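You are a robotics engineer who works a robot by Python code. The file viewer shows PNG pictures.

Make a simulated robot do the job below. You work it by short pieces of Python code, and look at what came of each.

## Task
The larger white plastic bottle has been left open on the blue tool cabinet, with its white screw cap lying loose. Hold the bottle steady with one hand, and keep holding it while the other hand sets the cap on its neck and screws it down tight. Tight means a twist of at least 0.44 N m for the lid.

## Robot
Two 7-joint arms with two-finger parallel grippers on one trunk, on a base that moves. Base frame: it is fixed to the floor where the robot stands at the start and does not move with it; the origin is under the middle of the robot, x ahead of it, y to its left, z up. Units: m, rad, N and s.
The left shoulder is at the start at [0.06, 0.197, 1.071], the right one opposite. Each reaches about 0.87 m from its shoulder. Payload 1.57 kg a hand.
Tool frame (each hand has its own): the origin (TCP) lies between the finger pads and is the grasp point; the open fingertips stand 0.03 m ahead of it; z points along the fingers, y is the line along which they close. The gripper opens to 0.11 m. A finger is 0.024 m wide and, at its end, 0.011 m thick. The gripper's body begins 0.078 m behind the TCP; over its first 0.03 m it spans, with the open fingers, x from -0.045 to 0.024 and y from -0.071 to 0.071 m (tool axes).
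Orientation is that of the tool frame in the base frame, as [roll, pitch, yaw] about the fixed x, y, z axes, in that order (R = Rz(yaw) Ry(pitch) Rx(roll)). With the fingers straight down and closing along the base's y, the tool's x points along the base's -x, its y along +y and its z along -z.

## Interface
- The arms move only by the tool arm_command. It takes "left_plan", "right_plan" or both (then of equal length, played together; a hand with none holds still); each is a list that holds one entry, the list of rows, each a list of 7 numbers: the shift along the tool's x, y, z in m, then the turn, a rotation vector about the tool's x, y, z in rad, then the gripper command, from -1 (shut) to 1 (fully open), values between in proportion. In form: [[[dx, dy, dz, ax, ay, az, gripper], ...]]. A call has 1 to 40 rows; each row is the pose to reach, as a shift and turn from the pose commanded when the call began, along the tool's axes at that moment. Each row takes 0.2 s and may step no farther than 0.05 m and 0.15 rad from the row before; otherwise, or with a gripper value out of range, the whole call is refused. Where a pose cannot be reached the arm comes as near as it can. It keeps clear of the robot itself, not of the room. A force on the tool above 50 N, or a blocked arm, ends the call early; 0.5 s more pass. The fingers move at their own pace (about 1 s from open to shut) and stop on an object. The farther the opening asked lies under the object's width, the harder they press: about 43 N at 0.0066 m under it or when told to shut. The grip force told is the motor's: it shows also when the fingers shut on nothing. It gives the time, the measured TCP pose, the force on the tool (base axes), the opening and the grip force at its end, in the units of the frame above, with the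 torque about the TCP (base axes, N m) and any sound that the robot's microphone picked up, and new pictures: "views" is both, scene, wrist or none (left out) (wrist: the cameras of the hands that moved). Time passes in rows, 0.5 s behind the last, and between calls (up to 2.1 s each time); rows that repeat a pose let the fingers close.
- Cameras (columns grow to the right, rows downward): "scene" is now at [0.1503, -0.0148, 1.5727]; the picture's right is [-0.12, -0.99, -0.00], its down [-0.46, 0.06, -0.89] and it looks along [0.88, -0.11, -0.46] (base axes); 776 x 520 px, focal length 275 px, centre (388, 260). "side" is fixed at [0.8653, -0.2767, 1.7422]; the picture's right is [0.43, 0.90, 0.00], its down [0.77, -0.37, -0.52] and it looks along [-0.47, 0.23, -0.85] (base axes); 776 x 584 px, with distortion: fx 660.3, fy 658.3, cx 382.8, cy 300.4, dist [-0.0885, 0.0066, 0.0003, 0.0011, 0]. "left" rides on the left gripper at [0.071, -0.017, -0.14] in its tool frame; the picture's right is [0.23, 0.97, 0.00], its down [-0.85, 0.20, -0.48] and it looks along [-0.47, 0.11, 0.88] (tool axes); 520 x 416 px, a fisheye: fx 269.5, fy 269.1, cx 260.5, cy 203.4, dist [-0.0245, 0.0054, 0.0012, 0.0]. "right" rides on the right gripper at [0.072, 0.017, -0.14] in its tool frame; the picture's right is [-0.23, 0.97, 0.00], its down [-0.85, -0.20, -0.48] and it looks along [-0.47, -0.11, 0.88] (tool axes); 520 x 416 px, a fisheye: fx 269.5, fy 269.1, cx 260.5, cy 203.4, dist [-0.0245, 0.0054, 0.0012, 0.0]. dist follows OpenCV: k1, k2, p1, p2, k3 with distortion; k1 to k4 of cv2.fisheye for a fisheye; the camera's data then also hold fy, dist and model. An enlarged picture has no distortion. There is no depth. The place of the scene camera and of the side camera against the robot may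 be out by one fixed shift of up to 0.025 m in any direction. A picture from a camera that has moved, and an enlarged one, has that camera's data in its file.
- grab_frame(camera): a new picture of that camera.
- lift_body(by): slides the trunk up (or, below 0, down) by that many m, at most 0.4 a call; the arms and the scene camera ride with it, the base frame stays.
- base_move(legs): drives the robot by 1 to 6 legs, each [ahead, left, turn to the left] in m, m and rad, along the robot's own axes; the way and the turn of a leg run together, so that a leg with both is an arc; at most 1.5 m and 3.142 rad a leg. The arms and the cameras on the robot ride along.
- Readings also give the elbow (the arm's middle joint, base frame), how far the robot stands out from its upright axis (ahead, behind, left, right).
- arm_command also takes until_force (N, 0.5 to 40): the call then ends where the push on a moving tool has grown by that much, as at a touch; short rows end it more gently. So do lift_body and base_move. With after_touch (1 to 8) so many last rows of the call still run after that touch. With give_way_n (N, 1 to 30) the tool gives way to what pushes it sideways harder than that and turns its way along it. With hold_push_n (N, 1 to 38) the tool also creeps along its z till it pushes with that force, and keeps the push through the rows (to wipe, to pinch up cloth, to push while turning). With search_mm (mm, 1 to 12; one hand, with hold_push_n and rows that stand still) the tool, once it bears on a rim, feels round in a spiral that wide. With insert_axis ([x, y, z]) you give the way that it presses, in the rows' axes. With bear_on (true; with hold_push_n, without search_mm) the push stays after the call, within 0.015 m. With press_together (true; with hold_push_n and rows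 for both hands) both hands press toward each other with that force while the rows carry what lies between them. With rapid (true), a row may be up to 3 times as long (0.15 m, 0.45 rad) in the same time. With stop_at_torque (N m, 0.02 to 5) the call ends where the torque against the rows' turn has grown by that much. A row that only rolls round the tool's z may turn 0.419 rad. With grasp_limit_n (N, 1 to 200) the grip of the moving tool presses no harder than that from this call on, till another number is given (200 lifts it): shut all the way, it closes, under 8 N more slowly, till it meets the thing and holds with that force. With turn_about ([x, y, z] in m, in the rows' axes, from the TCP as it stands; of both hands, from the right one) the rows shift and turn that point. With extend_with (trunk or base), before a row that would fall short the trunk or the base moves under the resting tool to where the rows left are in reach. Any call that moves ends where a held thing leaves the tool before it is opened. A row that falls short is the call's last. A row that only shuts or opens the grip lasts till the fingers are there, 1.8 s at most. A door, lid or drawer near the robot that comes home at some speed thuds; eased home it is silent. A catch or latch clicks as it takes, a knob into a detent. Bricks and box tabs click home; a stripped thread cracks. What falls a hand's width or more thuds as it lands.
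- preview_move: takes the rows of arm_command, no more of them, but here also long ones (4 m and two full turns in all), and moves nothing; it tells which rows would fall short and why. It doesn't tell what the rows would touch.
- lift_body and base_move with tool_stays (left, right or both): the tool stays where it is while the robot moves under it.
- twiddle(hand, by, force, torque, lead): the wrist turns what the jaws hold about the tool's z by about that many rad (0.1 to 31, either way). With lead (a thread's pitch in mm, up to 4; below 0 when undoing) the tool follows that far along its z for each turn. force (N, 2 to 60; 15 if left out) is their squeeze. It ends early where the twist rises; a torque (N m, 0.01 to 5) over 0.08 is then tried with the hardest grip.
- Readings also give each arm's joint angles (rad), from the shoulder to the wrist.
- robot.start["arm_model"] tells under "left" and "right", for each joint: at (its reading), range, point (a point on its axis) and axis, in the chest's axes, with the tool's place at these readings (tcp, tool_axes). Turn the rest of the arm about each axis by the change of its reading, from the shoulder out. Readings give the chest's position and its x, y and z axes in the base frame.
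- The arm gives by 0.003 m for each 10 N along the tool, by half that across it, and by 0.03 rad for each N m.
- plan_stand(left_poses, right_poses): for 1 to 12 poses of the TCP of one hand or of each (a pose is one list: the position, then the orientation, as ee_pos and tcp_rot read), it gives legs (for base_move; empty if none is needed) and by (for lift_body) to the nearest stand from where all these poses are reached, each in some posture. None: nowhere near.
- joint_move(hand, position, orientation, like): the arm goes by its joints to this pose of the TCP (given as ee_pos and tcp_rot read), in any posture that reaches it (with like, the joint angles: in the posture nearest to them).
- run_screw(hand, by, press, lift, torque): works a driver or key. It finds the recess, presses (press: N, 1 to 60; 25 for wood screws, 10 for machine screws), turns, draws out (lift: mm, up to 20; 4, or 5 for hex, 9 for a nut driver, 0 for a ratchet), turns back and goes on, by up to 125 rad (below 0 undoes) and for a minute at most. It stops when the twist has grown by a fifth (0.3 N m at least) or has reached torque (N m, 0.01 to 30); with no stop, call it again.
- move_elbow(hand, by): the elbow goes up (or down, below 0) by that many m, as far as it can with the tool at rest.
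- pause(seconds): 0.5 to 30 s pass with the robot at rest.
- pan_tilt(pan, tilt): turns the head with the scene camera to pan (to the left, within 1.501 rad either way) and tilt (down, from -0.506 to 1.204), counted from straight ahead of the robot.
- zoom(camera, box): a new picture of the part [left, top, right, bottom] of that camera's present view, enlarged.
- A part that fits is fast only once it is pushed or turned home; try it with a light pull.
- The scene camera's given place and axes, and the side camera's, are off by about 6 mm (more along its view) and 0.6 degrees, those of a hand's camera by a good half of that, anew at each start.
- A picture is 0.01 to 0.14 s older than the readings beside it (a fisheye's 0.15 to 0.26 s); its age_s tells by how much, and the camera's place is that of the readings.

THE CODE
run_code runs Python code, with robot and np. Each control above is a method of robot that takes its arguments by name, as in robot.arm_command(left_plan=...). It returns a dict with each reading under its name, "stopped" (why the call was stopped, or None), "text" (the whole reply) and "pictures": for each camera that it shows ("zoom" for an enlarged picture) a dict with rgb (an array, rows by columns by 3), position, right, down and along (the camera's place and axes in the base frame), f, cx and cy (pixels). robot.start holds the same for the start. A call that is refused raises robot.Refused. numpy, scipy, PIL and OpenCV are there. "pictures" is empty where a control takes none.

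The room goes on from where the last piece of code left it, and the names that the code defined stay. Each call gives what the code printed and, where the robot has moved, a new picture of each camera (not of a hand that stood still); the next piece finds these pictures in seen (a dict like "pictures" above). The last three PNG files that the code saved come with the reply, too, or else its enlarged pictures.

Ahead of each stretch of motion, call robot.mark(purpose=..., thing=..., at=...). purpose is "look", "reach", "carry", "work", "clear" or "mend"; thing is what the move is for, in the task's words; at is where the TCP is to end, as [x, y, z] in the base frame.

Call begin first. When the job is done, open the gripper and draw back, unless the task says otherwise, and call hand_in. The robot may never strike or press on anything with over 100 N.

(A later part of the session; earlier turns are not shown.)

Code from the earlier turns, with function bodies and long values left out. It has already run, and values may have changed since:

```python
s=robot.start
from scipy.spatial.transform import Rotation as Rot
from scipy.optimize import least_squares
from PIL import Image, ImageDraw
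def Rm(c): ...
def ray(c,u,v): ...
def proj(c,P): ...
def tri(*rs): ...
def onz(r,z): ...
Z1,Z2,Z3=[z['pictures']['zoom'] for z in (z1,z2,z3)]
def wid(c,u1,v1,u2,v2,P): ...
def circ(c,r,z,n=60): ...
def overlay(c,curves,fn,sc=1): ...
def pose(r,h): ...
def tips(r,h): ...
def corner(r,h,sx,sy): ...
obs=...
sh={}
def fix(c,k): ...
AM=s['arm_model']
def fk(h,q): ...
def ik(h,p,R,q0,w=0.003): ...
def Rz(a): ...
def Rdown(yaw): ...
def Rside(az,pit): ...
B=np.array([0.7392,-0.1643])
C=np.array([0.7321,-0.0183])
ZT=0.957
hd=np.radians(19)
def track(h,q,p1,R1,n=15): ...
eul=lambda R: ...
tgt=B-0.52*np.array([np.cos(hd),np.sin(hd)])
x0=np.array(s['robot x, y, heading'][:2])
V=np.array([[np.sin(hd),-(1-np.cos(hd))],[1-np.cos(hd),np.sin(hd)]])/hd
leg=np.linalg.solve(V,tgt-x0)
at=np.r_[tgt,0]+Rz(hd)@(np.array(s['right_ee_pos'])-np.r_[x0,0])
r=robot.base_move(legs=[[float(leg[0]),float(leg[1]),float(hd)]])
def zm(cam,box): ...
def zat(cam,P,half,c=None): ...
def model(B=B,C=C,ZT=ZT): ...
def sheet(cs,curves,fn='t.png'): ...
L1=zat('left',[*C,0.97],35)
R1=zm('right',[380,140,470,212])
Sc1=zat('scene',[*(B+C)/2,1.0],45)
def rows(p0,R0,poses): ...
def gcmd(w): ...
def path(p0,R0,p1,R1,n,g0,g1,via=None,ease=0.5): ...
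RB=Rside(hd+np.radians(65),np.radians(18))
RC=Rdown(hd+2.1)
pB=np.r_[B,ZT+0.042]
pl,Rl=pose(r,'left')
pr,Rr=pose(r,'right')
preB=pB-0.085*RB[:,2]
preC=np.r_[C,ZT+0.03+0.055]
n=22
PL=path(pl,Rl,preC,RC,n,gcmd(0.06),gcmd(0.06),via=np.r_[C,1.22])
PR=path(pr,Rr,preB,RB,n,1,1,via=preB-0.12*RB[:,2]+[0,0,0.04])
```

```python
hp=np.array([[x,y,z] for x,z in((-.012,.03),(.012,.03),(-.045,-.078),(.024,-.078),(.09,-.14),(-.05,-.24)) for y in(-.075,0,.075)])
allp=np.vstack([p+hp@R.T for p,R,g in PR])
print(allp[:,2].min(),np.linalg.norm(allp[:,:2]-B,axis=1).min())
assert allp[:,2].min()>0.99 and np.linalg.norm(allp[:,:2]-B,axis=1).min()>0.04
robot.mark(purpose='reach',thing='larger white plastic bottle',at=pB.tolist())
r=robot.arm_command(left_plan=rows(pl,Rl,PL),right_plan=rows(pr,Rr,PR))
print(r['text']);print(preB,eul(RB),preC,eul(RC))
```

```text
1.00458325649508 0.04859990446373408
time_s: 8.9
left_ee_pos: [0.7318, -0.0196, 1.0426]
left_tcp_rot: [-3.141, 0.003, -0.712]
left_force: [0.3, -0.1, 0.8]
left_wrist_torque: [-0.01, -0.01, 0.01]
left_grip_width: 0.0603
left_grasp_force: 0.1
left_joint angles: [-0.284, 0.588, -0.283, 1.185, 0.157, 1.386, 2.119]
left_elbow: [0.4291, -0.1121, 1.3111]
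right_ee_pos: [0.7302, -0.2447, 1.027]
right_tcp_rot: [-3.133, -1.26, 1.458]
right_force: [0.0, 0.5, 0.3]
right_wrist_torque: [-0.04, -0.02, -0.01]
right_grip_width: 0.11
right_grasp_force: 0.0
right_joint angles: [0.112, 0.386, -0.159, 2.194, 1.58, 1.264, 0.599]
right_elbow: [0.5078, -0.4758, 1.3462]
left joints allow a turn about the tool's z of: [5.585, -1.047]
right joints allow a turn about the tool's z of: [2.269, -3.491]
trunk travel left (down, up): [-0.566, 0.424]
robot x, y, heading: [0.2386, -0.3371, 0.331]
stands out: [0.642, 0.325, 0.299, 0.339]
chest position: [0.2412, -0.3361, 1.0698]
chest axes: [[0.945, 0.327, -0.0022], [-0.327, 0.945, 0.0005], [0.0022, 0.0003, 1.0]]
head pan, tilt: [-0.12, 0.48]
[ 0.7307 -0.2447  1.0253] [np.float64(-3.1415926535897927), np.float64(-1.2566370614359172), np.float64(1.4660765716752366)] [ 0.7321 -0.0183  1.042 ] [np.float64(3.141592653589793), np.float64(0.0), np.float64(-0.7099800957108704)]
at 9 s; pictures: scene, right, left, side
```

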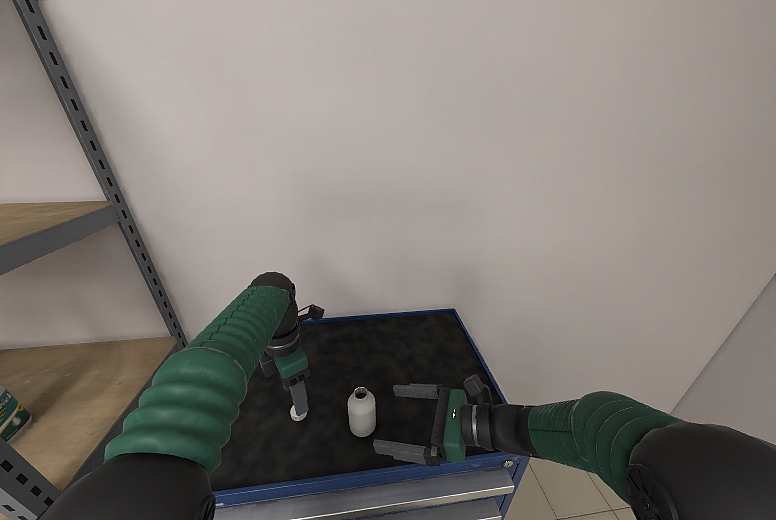

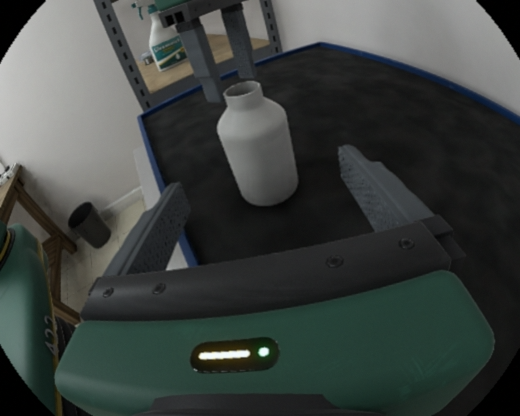

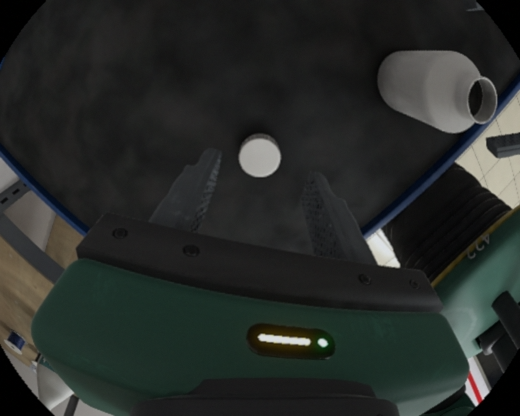

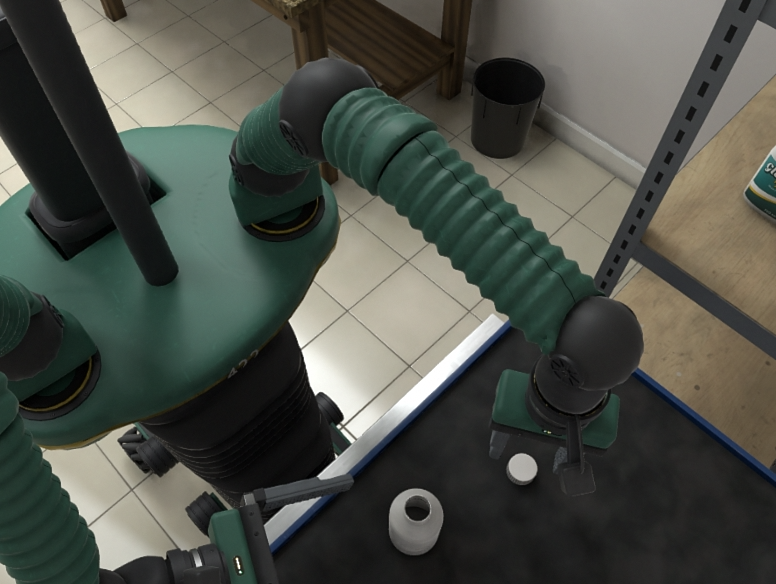

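```python
S2=dict(seen); r2=r
def overlay_im(c,curves):
    im=Image.fromarray(c['rgb']); d=ImageDraw.Draw(im)
    for P in curves:
        if (((np.atleast_2d(P)-c['position'])@c['along'])<0.01).any(): continue
        d.line([tuple(q) for q in proj(c,P)],fill=(255,0,0),width=1)
    return im
def sheet(cs,curves,fn='t.png'):
    ims=[overlay_im(q,curves) for q in cs]
    W=max(i.width for i in ims);H=max(i.height for i in ims)
    o=Image.new('RGB',(W*min(2,len(ims)),H*((len(ims)+1)//2)))
    for k,i in enumerate(ims): o.paste(i,(W*(k%2),H*(k//2)))
    o.save(fn)
L2=zm('left',[190,90,340,240]);L2b=zm('left',[370,25,505,160]);R2=zm('right',[160,60,370,270]);R2b=zm('right',[195,50,285,140])
Sd2=fix(zm('side',[470,410,590,500]),'side');Sd2b=fix(zm('side',[300,460,460,580]),'side');Sc2=fix(zm('scene',[280,370,420,463]),'scene')
T=tips(r,'left')+tips(r,'right')
sheet([L2,L2b,R2,R2b],model()+T,'a.png');sheet([Sd2,Sd2b,Sc2],model()+T,'b.png')
```

```text
at 9 s; pictures: a.png, b.png
```

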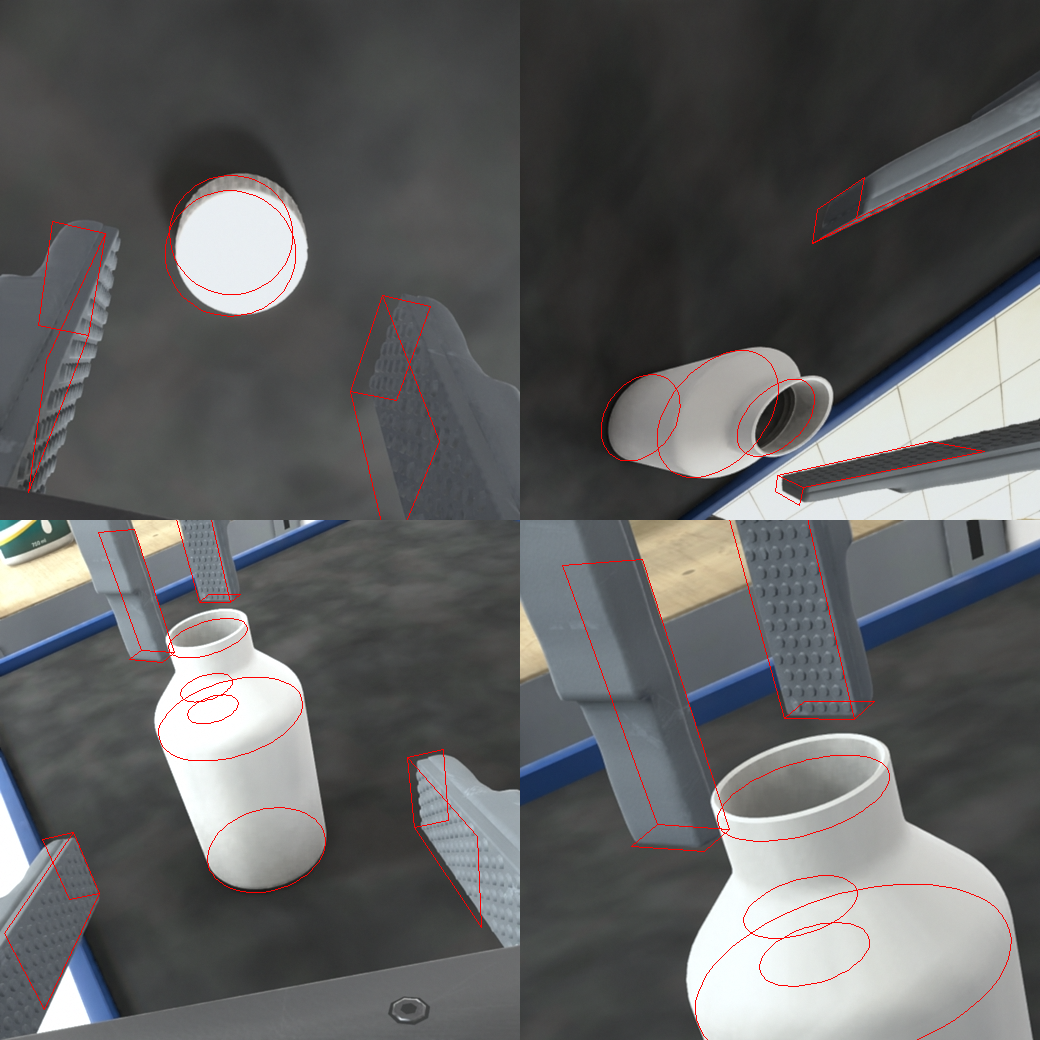

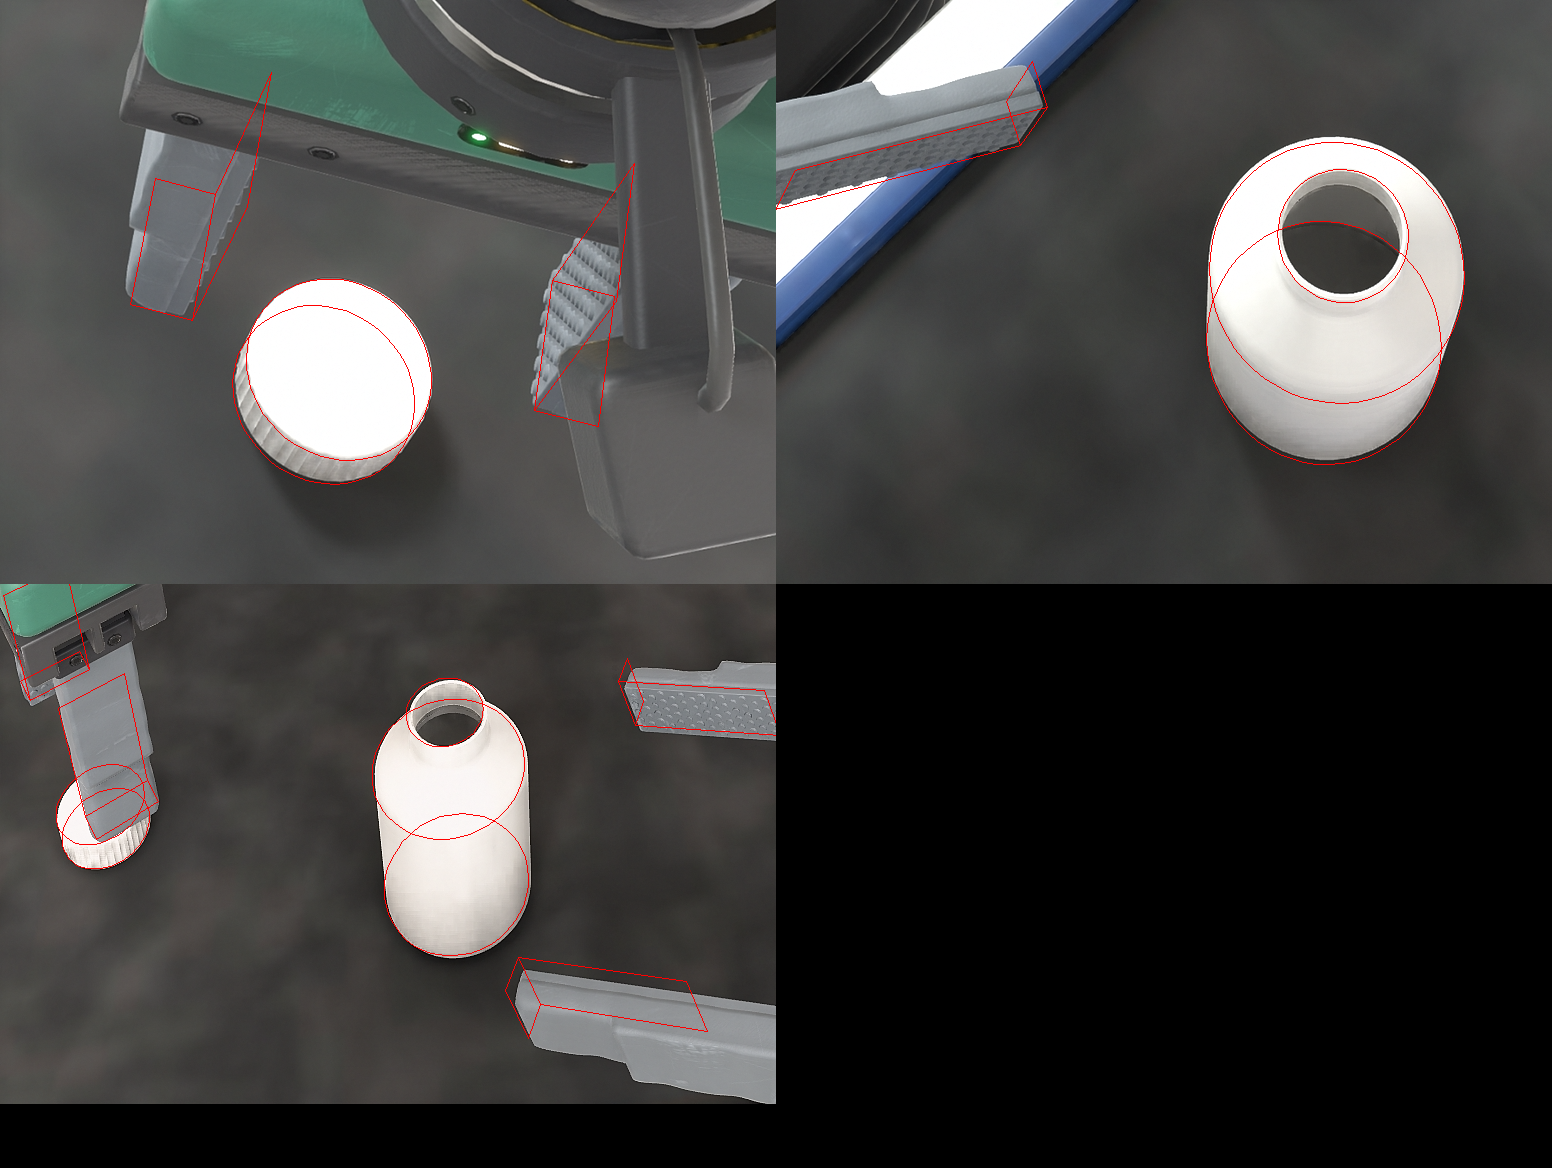

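```python
Z1f,Z2f=fix(Z1,'scene'),fix(Z2,'side')
cams=['scene','side','left','right']
def adj(c,x):
    c=dict(c);R=Rm(c);c['position']=c['position']+R@x[:3];R=R@Rot.from_rotvec(x[3:]).as_matrix()
    c['right'],c['down'],c['along']=R.T;return c
def ell(c,P,rad):
    p=proj(c,circ(P,rad,P[2],120));lo,hi=p.min(0),p.max(0);return np.r_[(lo+hi)/2,hi[0]-lo[0]]
ON=[('scene',Z1f,556,157.5,73),('side',Z2f,208.5,314,115),('scene',Sc1,580,184,81),('right',R1,235,329.5,68),('left',L2b,271,416,84),('right',R2b,280,257,178)]
OC=[('scene',Z1f,194.5,368,85),('side',Z2f,647,140,124),('scene',Sc1,218,279,91),('left',L1,270,259,110),('right',R1,401,272,72),('left',L2,241.5,252,132)]
OF=[(k,fix(q,k),corner(s,h,sx,sy),u,v) for k in obs for q,h,sx,sy,u,v in obs[k]]
allc=[corner(r2,h,sx,sy) for h in('left','right') for sx in(1,-1) for sy in(1,-1)]
def near(c,u,v): return allc[int(np.argmin(np.linalg.norm(proj(c,np.array(allc))-[u,v],axis=1)))]
for k,q,m,o in [('left',L2,(105,233),(117,231)),('left',L2,(385,296),(399,295)),('left',L2,(350,392),(370,391)),('right',R2,(408,237),(416,238)),('right',R2,(414,306),(420,305)),('right',R2,(73,313),(77,317)),('right',R2,(99,375),(100,376)),
  ('right',R2b,(265,197),(267,194)),('right',R2b,(335,193),(338,194)),('left',L2b,(292,243),(292,243)),('left',L2b,(258,476),(261,476)),('side',Sd2,(193,319),(190,316)),('side',Sd2,(533,409),(533,402)),('side',Sd2b,(271,107),(267,107)),('side',Sd2b,(244,146),(243,143)),
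  ('scene',Sc2,(618,97),(624,103)),('scene',Sc2,(635,140),(640,145)),('scene',Sc2,(519,373),(523,385))]:
    OF.append((k,q,near(q,*m),*o))
def res(x):
    X={k:x[8+6*i:14+6*i] for i,k in enumerate(cams)};o=[]
    for O,P,rad in((ON,x[:3],x[3]),(OC,x[4:7],x[7])):
        for k,q,u,v,w in O:
            q=adj(q,X[k]);dd=(P-q['position'])@q['along'];o+=list((ell(q,P,rad)-[u,v,w])*dd/q['f']/np.array([.0007,.0007,.0004]))
    for k,q,P,u,v in OF:
        q=adj(q,X[k]);dd=(P-q['position'])@q['along'];o+=list((proj(q,P)[0]-[u,v])*dd/q['f']/.001)
    for k in cams: o+=list(X[k]/(np.r_[[.005]*3,[.008]*3]*(1 if k in sh else .55)))
    return np.array(o)
sol=least_squares(res,np.r_[B,1.062,.014,C,.974,.017,np.zeros(24)],x_scale=0.001)
x=sol.x;X={k:x[8+6*i:14+6*i] for i,k in enumerate(cams)}
print(x[:8],np.sqrt(np.diag(np.linalg.inv(sol.jac.T@sol.jac)))[:8],X,np.sqrt((sol.fun**2).mean()),sep='\n')
N=x[:3].copy();CT=x[4:7].copy();rN=x[3];rC=x[7]
cur=[circ(N,rN,N[2]),circ(N,rN,N[2]-.012),circ(N,.028,CT[2]-.0155+.003),circ(CT,rC,CT[2]),circ(CT,rC,CT[2]-.0155)]
sheet([adj(R2,X['right']),adj(R1,X['right']),adj(Z1f,X['scene']),adj(R2b,X['right'])],cur,'a.png')
```

```text
[ 0.7394 -0.165   1.0637  0.0141  0.7327 -0.019   0.9758  0.0171]
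[0.0004 0.0004 0.0005 0.0001 0.0004 0.0005 0.0009 0.0001]
{'scene': array([-0.0014,  0.0018, -0.0007,  0.0059,  0.0023,  0.0014]), 'side': array([-0.0011, -0.0012, -0.0003, -0.0019,  0.0016, -0.    ]), 'left': array([-0.0025, -0.0007, -0.0013, -0.0082, -0.0008,  0.0009]), 'right': array([-0.001 , -0.0009,  0.0017, -0.0026, -0.0002,  0.0013])}
0.78270115362275
at 9 s; pictures: a.png
```

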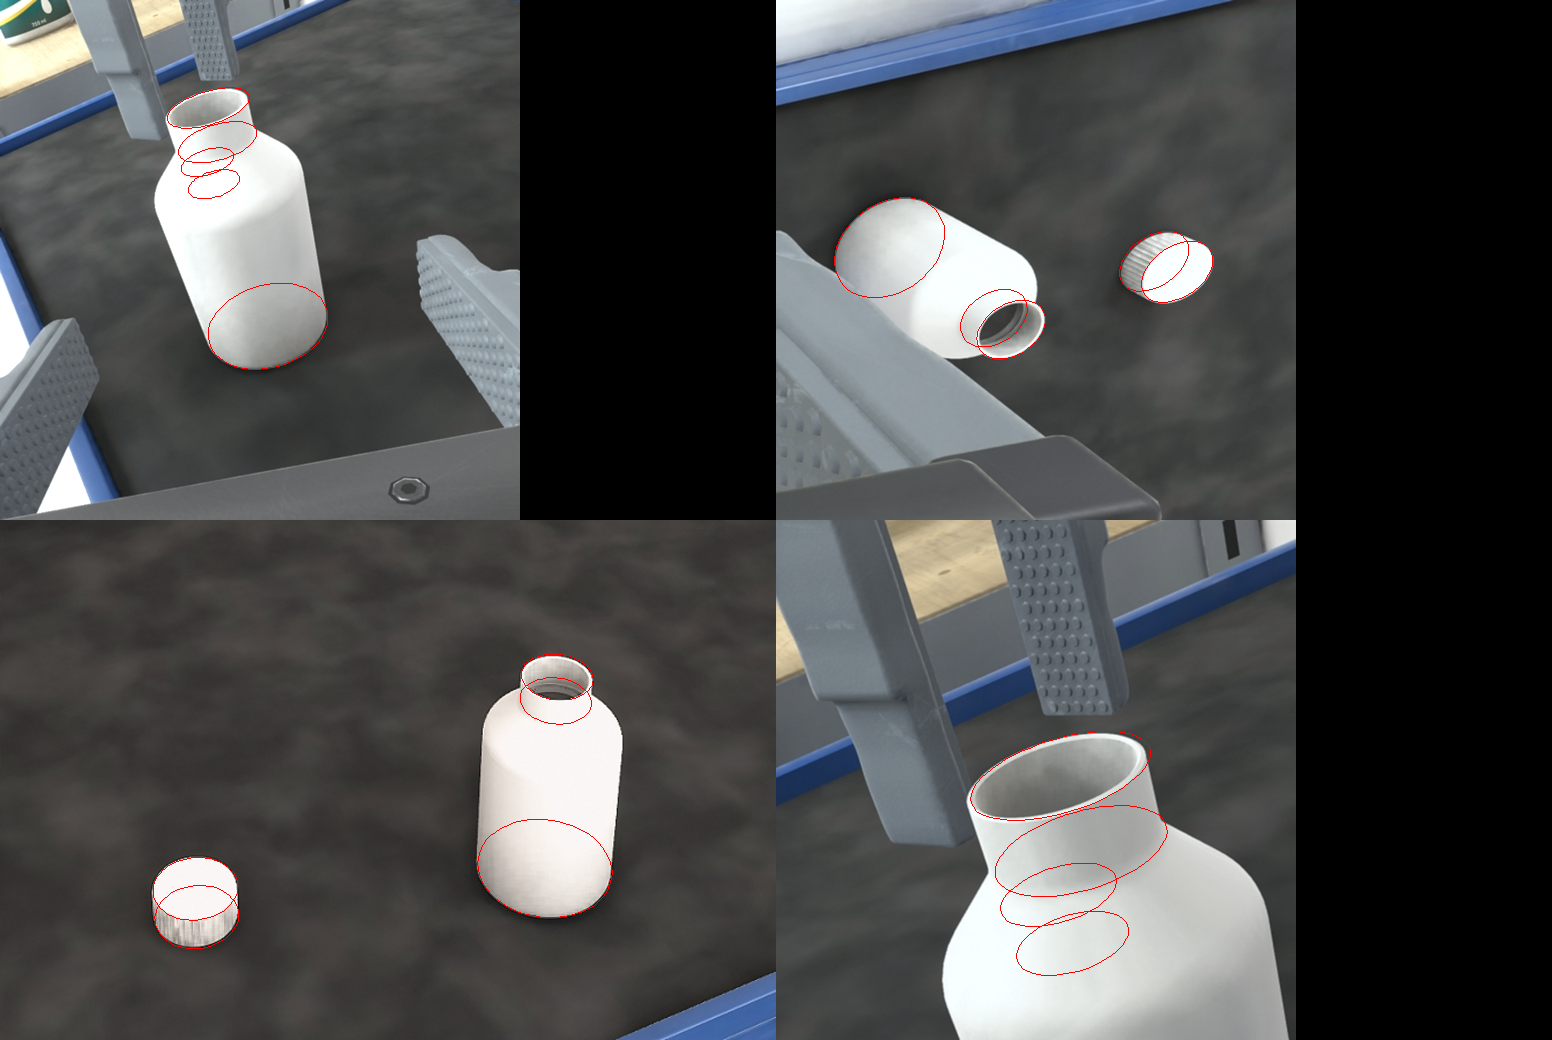

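```python
B=N[:2].copy();C=CT[:2].copy();ZT=0.9605
pB=np.r_[B,ZT+0.042]; pC=np.r_[C,ZT+0.033]
pl,Rl=pose(r,'left');pr,Rr=pose(r,'right')
PL=path(pl,Rl,pC,RC,7,gcmd(.06),gcmd(.05),ease=1)+[(pC,RC,-1)]*2
PR=path(pr,Rr,pB,RB,7,1,gcmd(.08),ease=1)+[(pB,RB,-1)]*2
robot.mark(purpose='reach',thing='larger white plastic bottle and its white screw cap',at=pB.tolist())
r=robot.arm_command(left_plan=rows(pl,Rl,PL),right_plan=rows(pr,Rr,PR),grasp_limit_n=32)
print(r['text']);print(pB,pC)
```

```text
time_s: 12.3
left_ee_pos: [0.7316, -0.0198, 0.9952]
left_tcp_rot: [3.135, -0.005, -0.71]
left_force: [0.3, -0.7, 1.3]
left_mean force: [-0.05, 0.03, -0.1]
left_wrist_torque: [0.01, 0.02, 0.01]
left_grip_width: 0.0327
left_grasp_force: 26.2
left_joint angles: [-0.283, 0.62, -0.276, 1.292, 0.175, 1.253, 2.1]
left_elbow: [0.4373, -0.1106, 1.3018]
right_ee_pos: [0.7394, -0.1649, 1.0013]
right_tcp_rot: [3.135, -1.248, 1.474]
right_force: [0.3, 0.8, 0.8]
right_mean force: [0.14, -0.25, 0.2]
right_wrist_torque: [-0.02, -0.02, 0.01]
right_grip_width: 0.0546
right_grasp_force: 25.4
right_joint angles: [-0.01, 0.496, -0.052, 2.101, 1.758, 1.112, 0.565]
right_elbow: [0.5296, -0.4434, 1.3273]
left joints allow a turn about the tool's z of: [5.585, -1.047]
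right joints allow a turn about the tool's z of: [2.443, -3.491]
trunk travel left (down, up): [-0.566, 0.424]
robot x, y, heading: [0.2386, -0.3371, 0.331]
stands out: [0.644, 0.325, 0.299, 0.305]
chest position: [0.2414, -0.3357, 1.0698]
chest axes: [[0.945, 0.327, -0.0025], [-0.327, 0.945, 0.0002], [0.0024, 0.0007, 1.0]]
head pan, tilt: [-0.12, 0.48]
[ 0.7394 -0.165   1.0025] [ 0.7327 -0.019   0.9935]
at 12 s; pictures: scene, right, left, side
```

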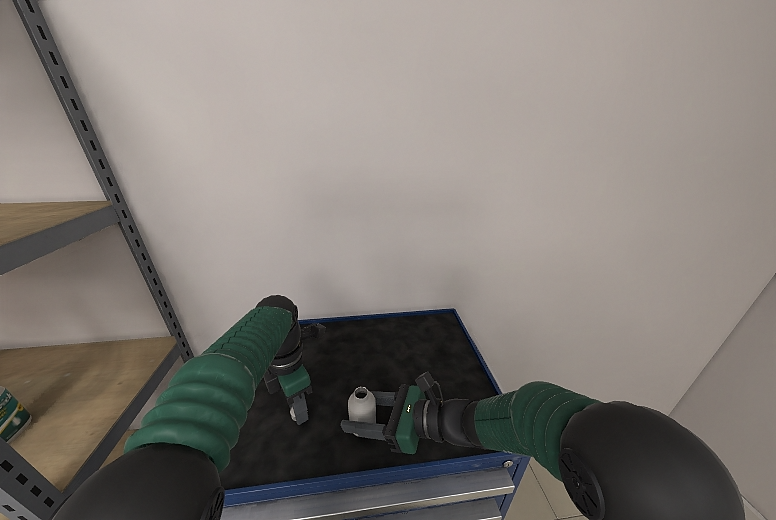

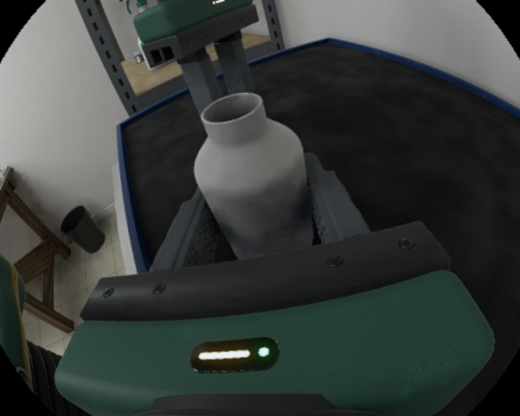

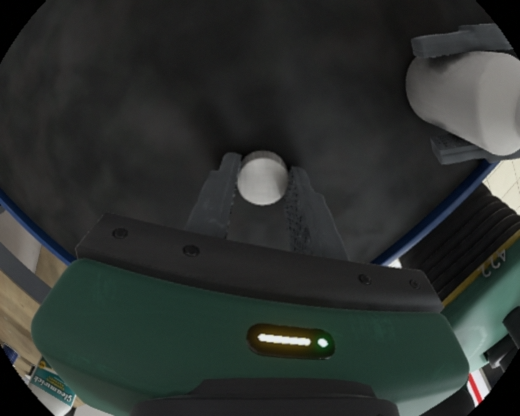

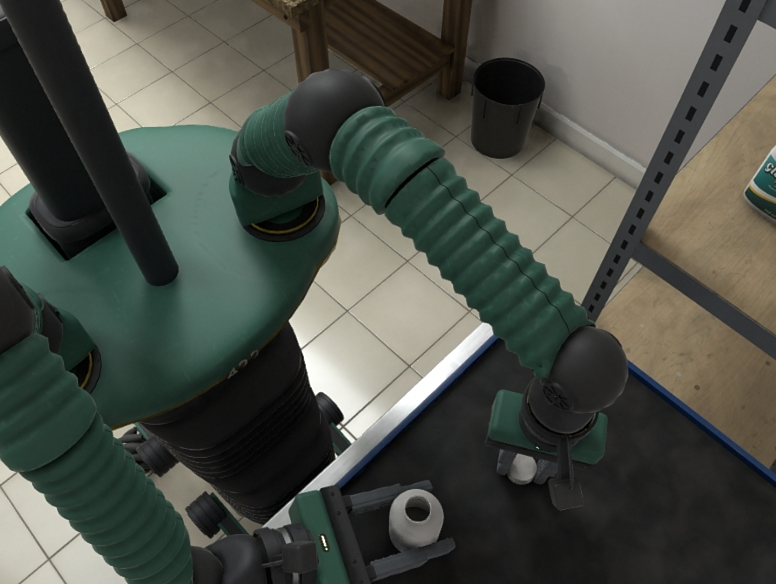

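```python
r3=r
def A(cam,box):
    q=zm(cam,box)
    if cam in sh: q=fix(q,cam)
    return adj(q,X[cam])
R3=A('right',[170,60,310,200]);L3=A('left',[205,120,325,240])
pl,Rl=pose(r,'left')
pA=np.r_[B,N[2]+0.0347+0.008]
def bez(P,n,ease=.7):
    P=np.array(P);t=np.linspace(0,1,n+1)[1:];u=((1-ease)*t+ease*(3*t*t-2*t**3))[:,None]
    return (1-u)**3*P[0]+3*u*(1-u)**2*P[1]+3*u*u*(1-u)*P[2]+u**3*P[3]
pts=bez([pl,np.r_[pl[:2],1.13],np.r_[B+[0,0.02],1.16],pA],12)
print(np.c_[np.linalg.norm(pts[:,:2]-B,axis=1),pts[:,2]-.035])
assert all(p[2]-.035>N[2]+.005 or np.linalg.norm(p[:2]-B)>0.08 for p in pts)
robot.mark(purpose='carry',thing='white screw cap',at=pA.tolist())
r=robot.arm_command(left_plan=rows(pl,Rl,[(p,RC,-1) for p in pts]),grasp_limit_n=200)
print(r['text'],pA)
R4=A('right',[150,20,310,180]);L4=A('left',[190,105,340,255]);Sc4=A('scene',[320,360,410,420]);Sd4=A('side',[360,455,480,545])
pl,Rl=pose(r,'left')
cur=[circ(N,rN,N[2]),circ(pl,rC,pl[2]-.0347),circ(pl,rC,pl[2]-.0192)]
sheet([R4,L4,Sc4,Sd4],cur,'a.png');sheet([R3,L3],[circ(N,rN,N[2]),circ(CT,rC,CT[2])],'b.png')
```

```text
[[0.1449 0.9754]
 [0.1418 0.9981]
 [0.1341 1.0242]
 [0.1208 1.0496]
 [0.1022 1.0711]
 [0.0802 1.0865]
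 [0.0575 1.0948]
 [0.0368 1.0963]
 [0.0204 1.0924]
 [0.0091 1.0852]
 [0.0028 1.0773]
 [0.     1.0714]]
time_s: 15.3
left_ee_pos: [0.739, -0.1642, 1.1047]
left_tcp_rot: [-3.137, -0.002, -0.71]
left_force: [0.9, 0.5, -0.2]
left_wrist_torque: [-0.02, -0.01, 0.01]
left_grip_width: 0.0323
left_grasp_force: 41.4
left_joint angles: [-0.541, 0.572, -0.255, 1.007, 0.134, 1.569, 2.424]
left_elbow: [0.4252, -0.162, 1.315]
right_ee_pos: [0.7395, -0.1654, 1.0013]
right_tcp_rot: [3.135, -1.248, 1.474]
right_force: [1.2, -0.4, 1.5]
right_wrist_torque: [0.0, -0.02, 0.01]
right_grip_width: 0.0546
right_grasp_force: 26.0
right_joint angles: [-0.01, 0.497, -0.052, 2.101, 1.758, 1.112, 0.565]
right_elbow: [0.5296, -0.4434, 1.3273]
left joints allow a turn about the tool's z of: [5.76, 0.0]
trunk travel left (down, up): [-0.566, 0.424]
robot x, y, heading: [0.2386, -0.3371, 0.331]
stands out: [0.602, 0.326, 0.299, 0.305]
chest position: [0.2413, -0.3362, 1.0698]
chest axes: [[0.945, 0.327, -0.0023], [-0.327, 0.945, 0.0006], [0.0024, 0.0002, 1.0]]
head pan, tilt: [-0.12, 0.48] [ 0.7394 -0.165   1.1064]
at 15 s; pictures: scene, left, side, a.png, b.png
```

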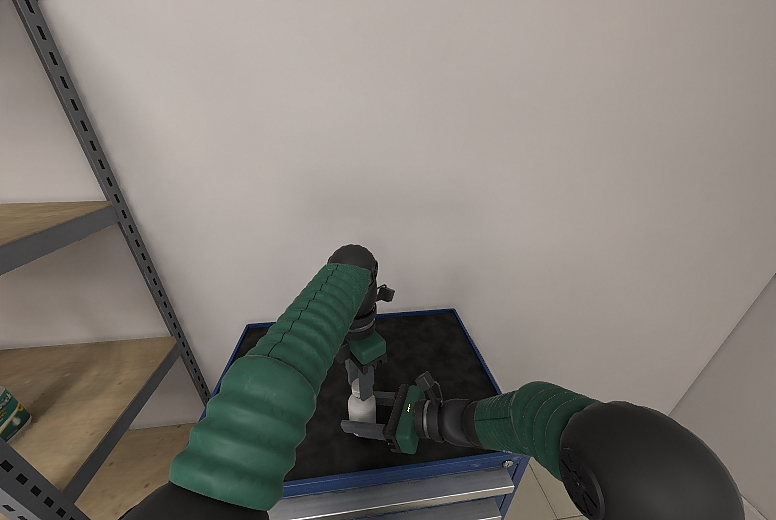

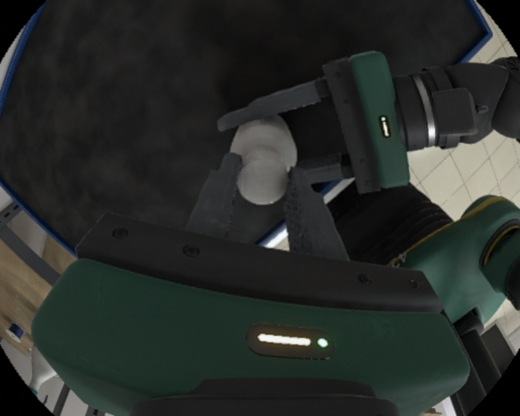

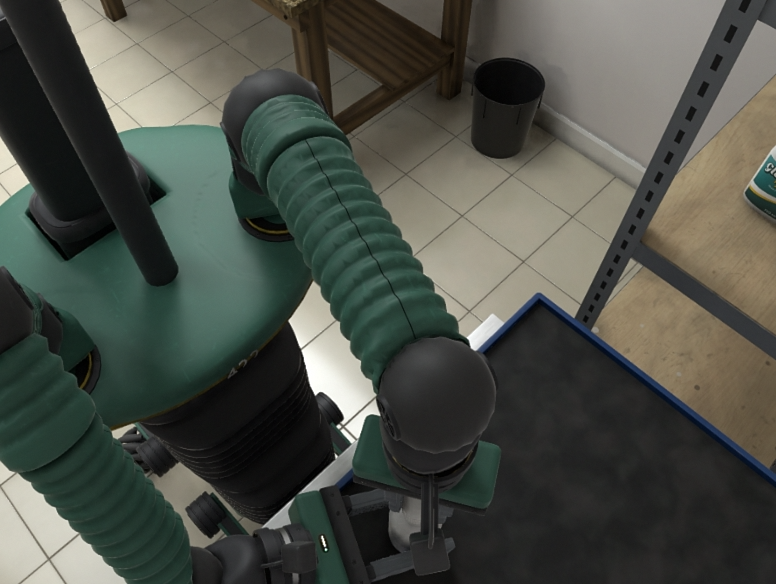

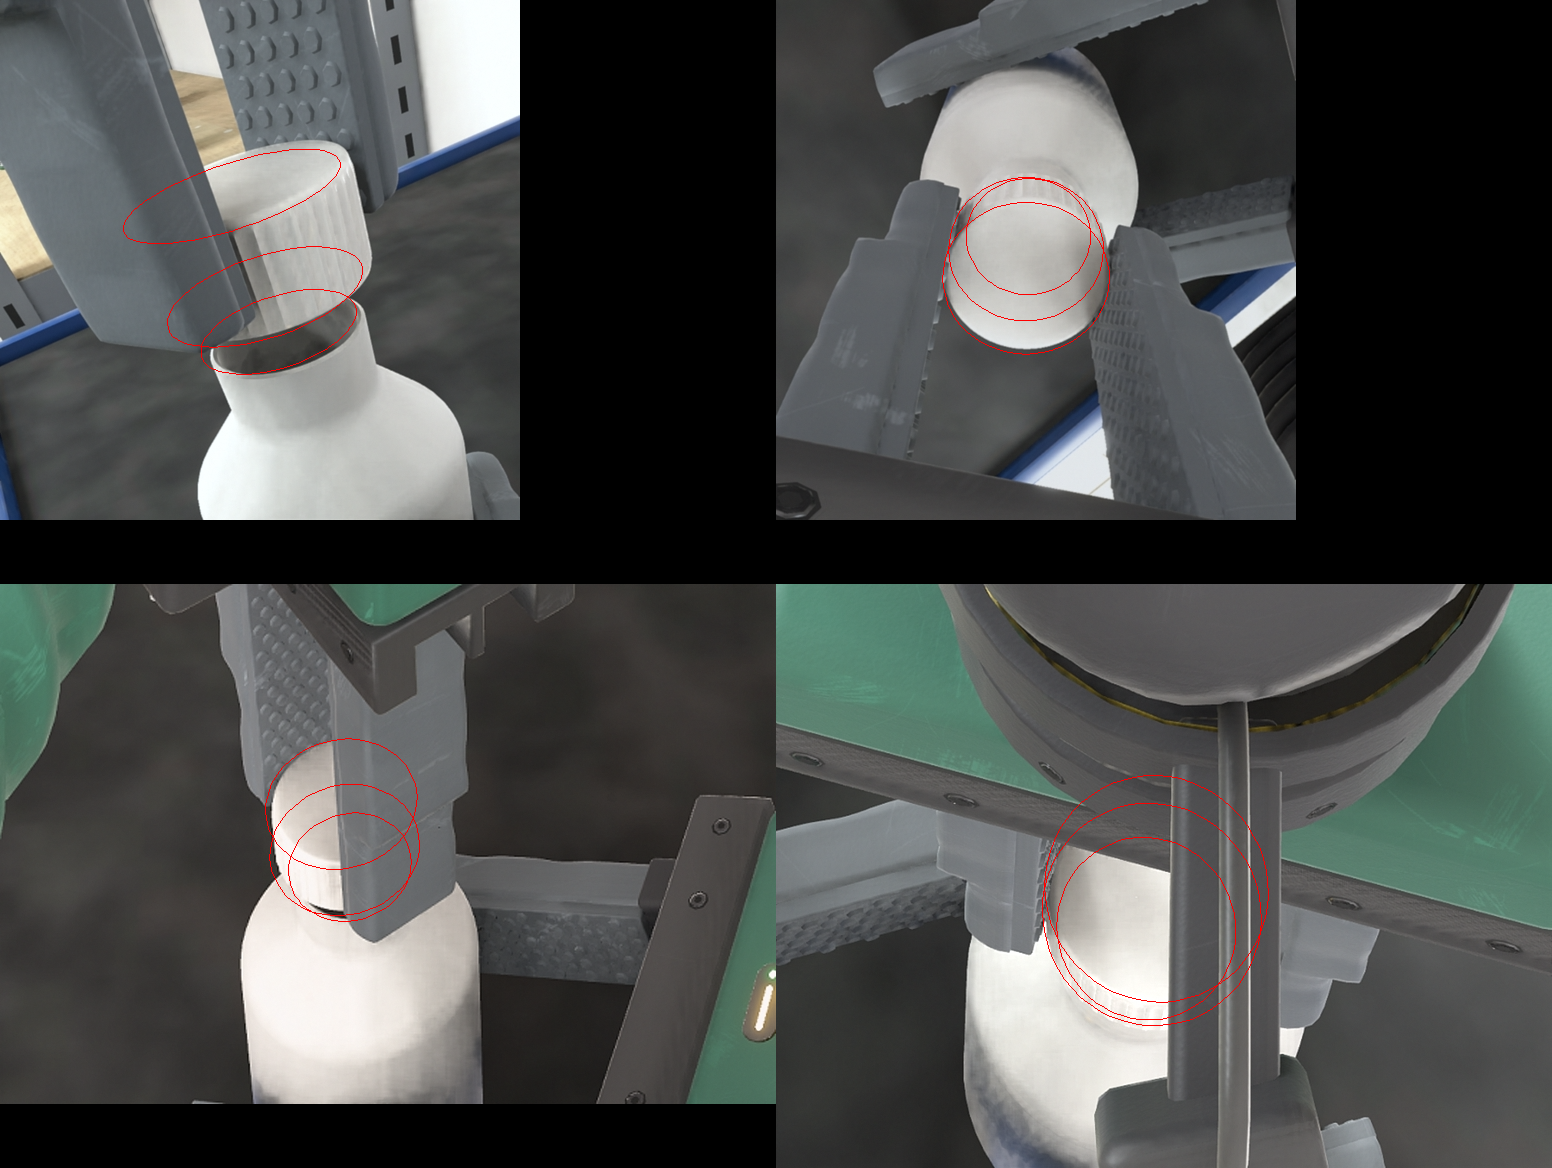

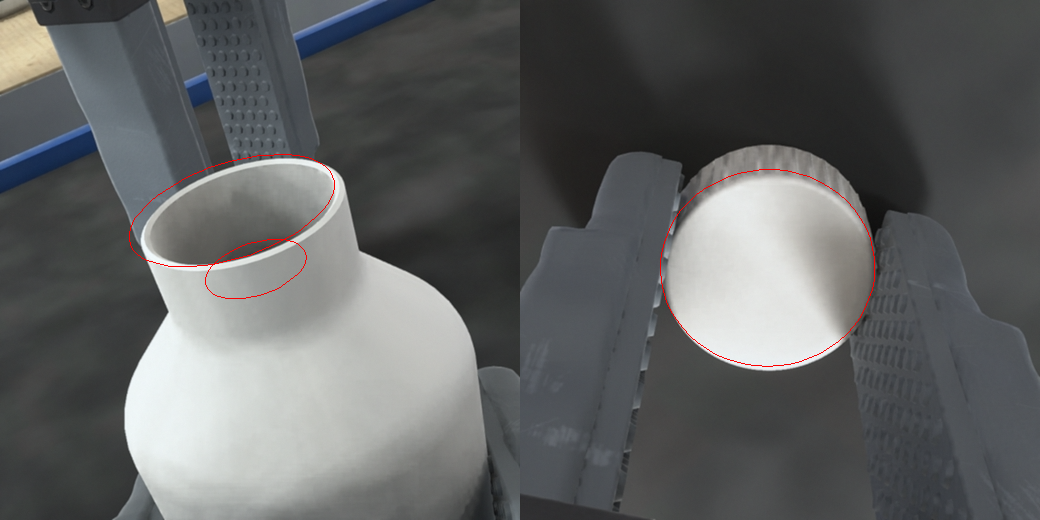

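```python
r4=r
dz=np.r_[0.003,0.006,np.arange(0.0075,0.0225,0.0015)]
PL=[(pl+[0.0002,-0.0005,-d],Rl,-1) for d in dz]
robot.mark(purpose='carry',thing='white screw cap',at=[*B.tolist(),1.087])
r=robot.arm_command(left_plan=rows(pl,Rl,PL),until_force=3)
print(r['text'])
R5=A('right',[150,20,310,180]);Sc5=A('scene',[320,360,410,420]);L5=A('left',[190,105,340,255])
pl,Rl=pose(r,'left')
sheet([R5,L5,Sc5],[],'a.png')
```

```text
time_s: 18.2
left_ee_pos: [0.7387, -0.1646, 1.0877]
left_tcp_rot: [-3.139, -0.001, -0.71]
left_force: [0.0, -0.8, 1.3]
left_wrist_torque: [-0.01, 0.15, -0.01]
left_grip_width: 0.0323
left_grasp_force: 41.2
left_joint angles: [-0.546, 0.569, -0.255, 1.07, 0.134, 1.513, 2.423]
left_elbow: [0.4261, -0.1654, 1.3141]
right_ee_pos: [0.7395, -0.1653, 1.0013]
right_tcp_rot: [3.121, -1.25, 1.489]
right_force: [0.7, -0.1, 1.1]
right_wrist_torque: [0.01, -0.13, -0.02]
right_grip_width: 0.0546
right_grasp_force: 25.7
right_joint angles: [-0.01, 0.497, -0.052, 2.101, 1.759, 1.11, 0.56]
right_elbow: [0.528, -0.4461, 1.325]
left joints allow a turn about the tool's z of: [5.76, 0.0]
trunk travel left (down, up): [-0.566, 0.424]
robot x, y, heading: [0.2386, -0.3371, 0.331]
stands out: [0.602, 0.326, 0.299, 0.305]
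chest position: [0.2411, -0.3365, 1.0698]
chest axes: [[0.945, 0.327, -0.002], [-0.327, 0.945, 0.0008], [0.0021, -0.0001, 1.0]]
head pan, tilt: [-0.12, 0.48]
stopped in row 12 (left hand): the force on the tool changed by as much as was asked; the commanded pose now lies on the row's line, as far along as the tool got
at 18 s; pictures: scene, left, side, a.png
```

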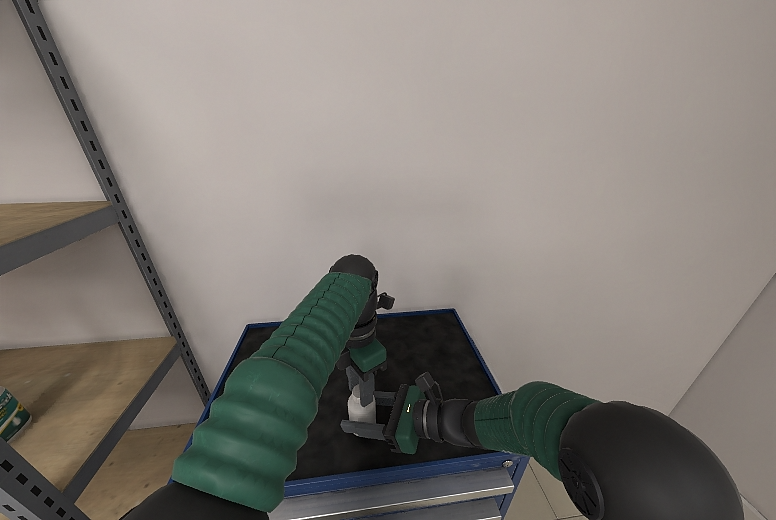

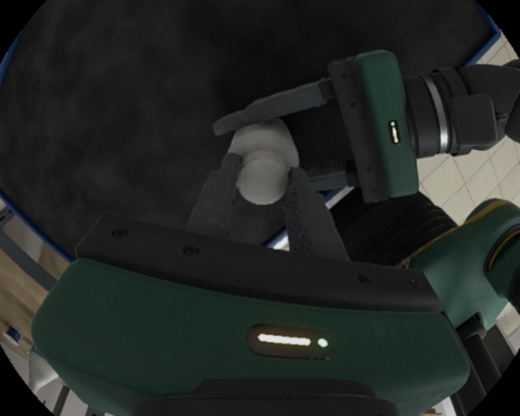

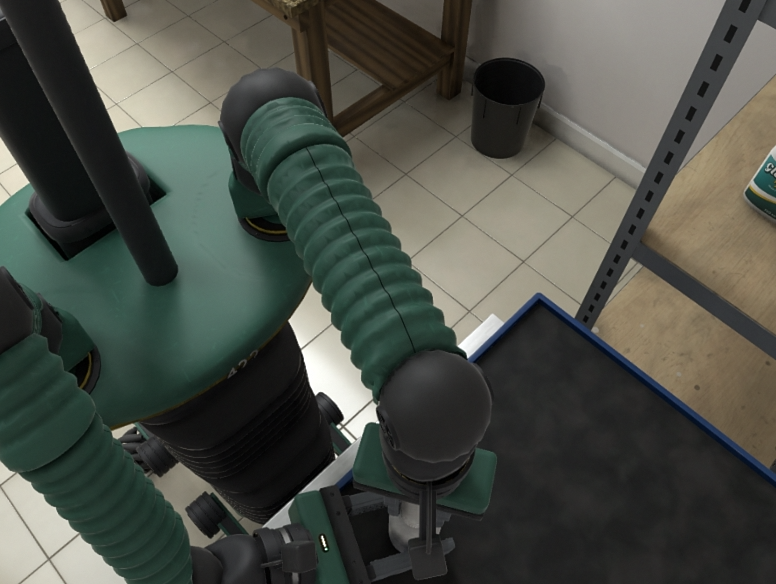

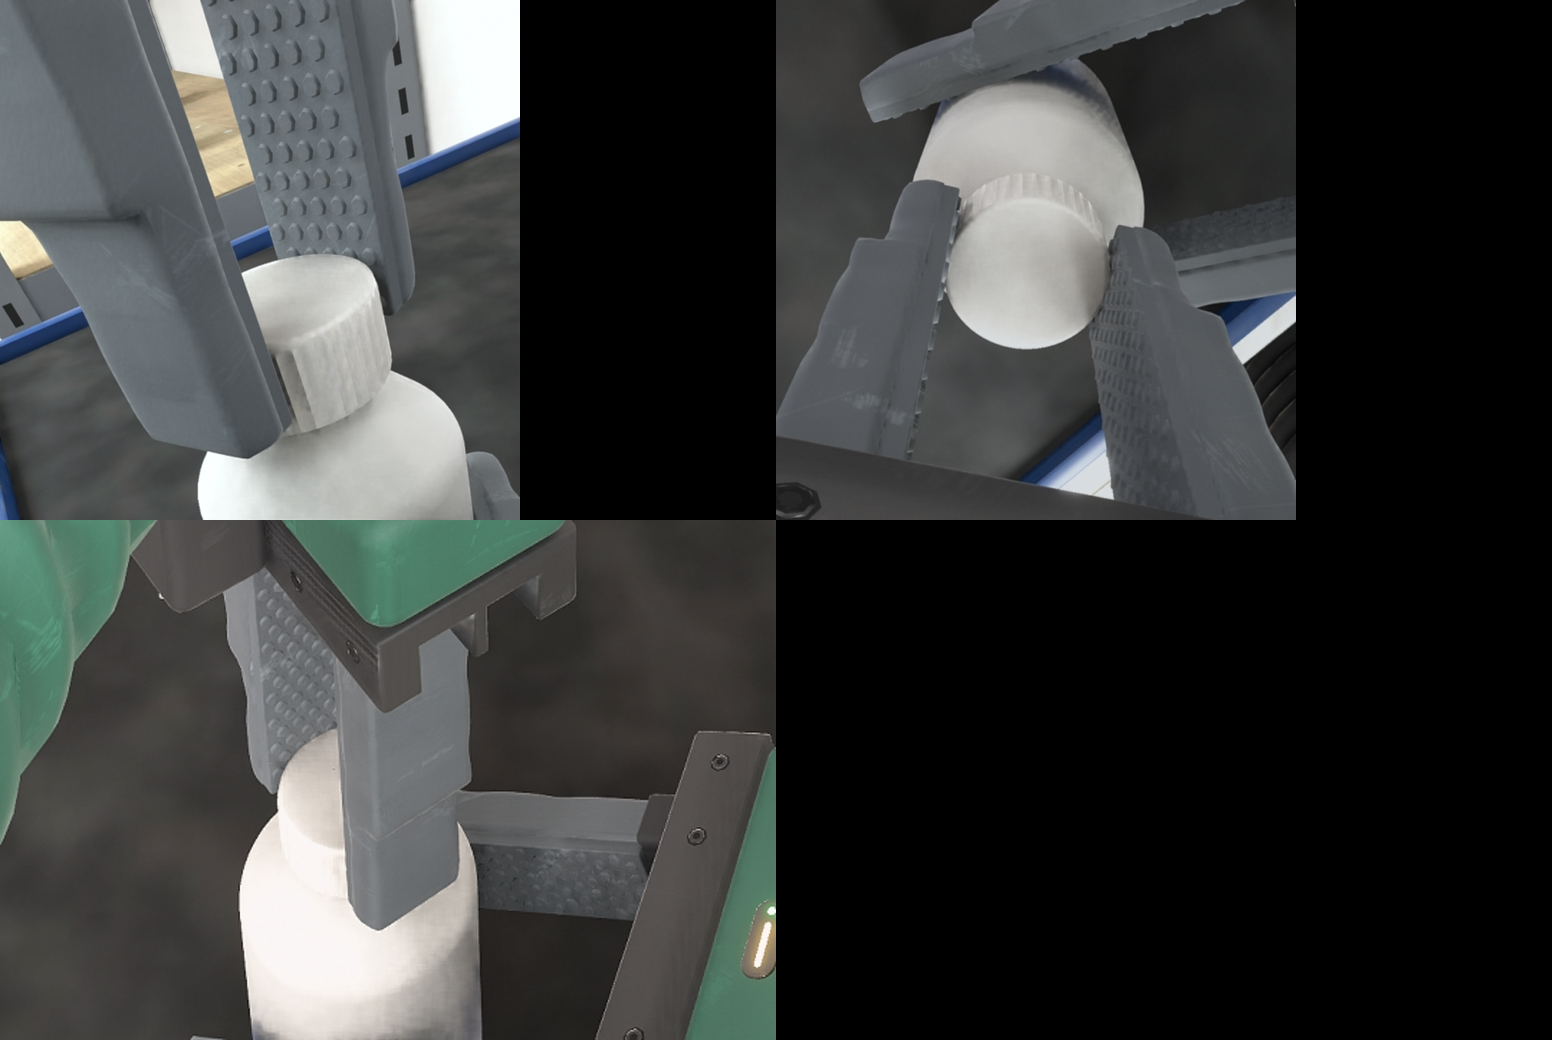

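```python
r5=r
ang=np.r_[0.1,np.arange(0.3,3.6,0.25),3.75,3.9,np.arange(4.0,5.65,0.1)]
plan=[[[0,0,0,0,0,float(a),-1] for a in ang]]
pv=robot.preview_move(left_plan=plan)['text'];print(len(ang),pv)
assert pv.startswith('every row')
robot.mark(purpose='work',thing='white screw cap',at=[*B.tolist(),1.085])
r=robot.arm_command(left_plan=plan,hold_push_n=4,stop_at_torque=0.35)
print(r['text'])
R6=A('right',[150,20,310,180]);Sc6=A('scene',[320,360,410,420]);L6=A('left',[190,105,340,255])
sheet([R6,L6,Sc6],[],'a.png')
```

```text
34 every row is in reach
time_s: 23.4
left_ee_pos: [0.7393, -0.1665, 1.0849]
left_tcp_rot: [-3.14, 0.001, 1.126]
left_force: [-1.1, 0.5, 0.1]
left_wrist_torque: [0.01, 0.05, -0.43]
left_grip_width: 0.0323
left_grasp_force: 41.4
left_joint angles: [-0.105, 0.613, 0.541, 1.066, -0.3, 1.536, -1.778]
left_elbow: [0.4322, -0.1011, 1.302]
right_ee_pos: [0.74, -0.1661, 1.0012]
right_tcp_rot: [3.135, -1.251, 1.473]
right_force: [0.3, 0.8, 3.5]
right_wrist_torque: [-0.01, 0.02, 0.44]
right_grip_width: 0.0546
right_grasp_force: 25.6
right_joint angles: [-0.009, 0.499, -0.052, 2.101, 1.758, 1.114, 0.565]
right_elbow: [0.528, -0.4461, 1.325]
left joints allow a turn about the tool's z of: [1.396, -4.014]
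trunk travel left (down, up): [-0.566, 0.424]
robot x, y, heading: [0.2386, -0.3371, 0.331]
stands out: [0.588, 0.325, 0.299, 0.305]
chest position: [0.2412, -0.3362, 1.0699]
chest axes: [[0.945, 0.327, -0.0022], [-0.327, 0.945, 0.0005], [0.0022, 0.0002, 1.0]]
head pan, tilt: [-0.12, 0.48]
stopped in row 24 (left hand): the torque grew by the amount asked; the commanded pose is now the measured one
at 23 s; pictures: scene, left, side, a.png
```

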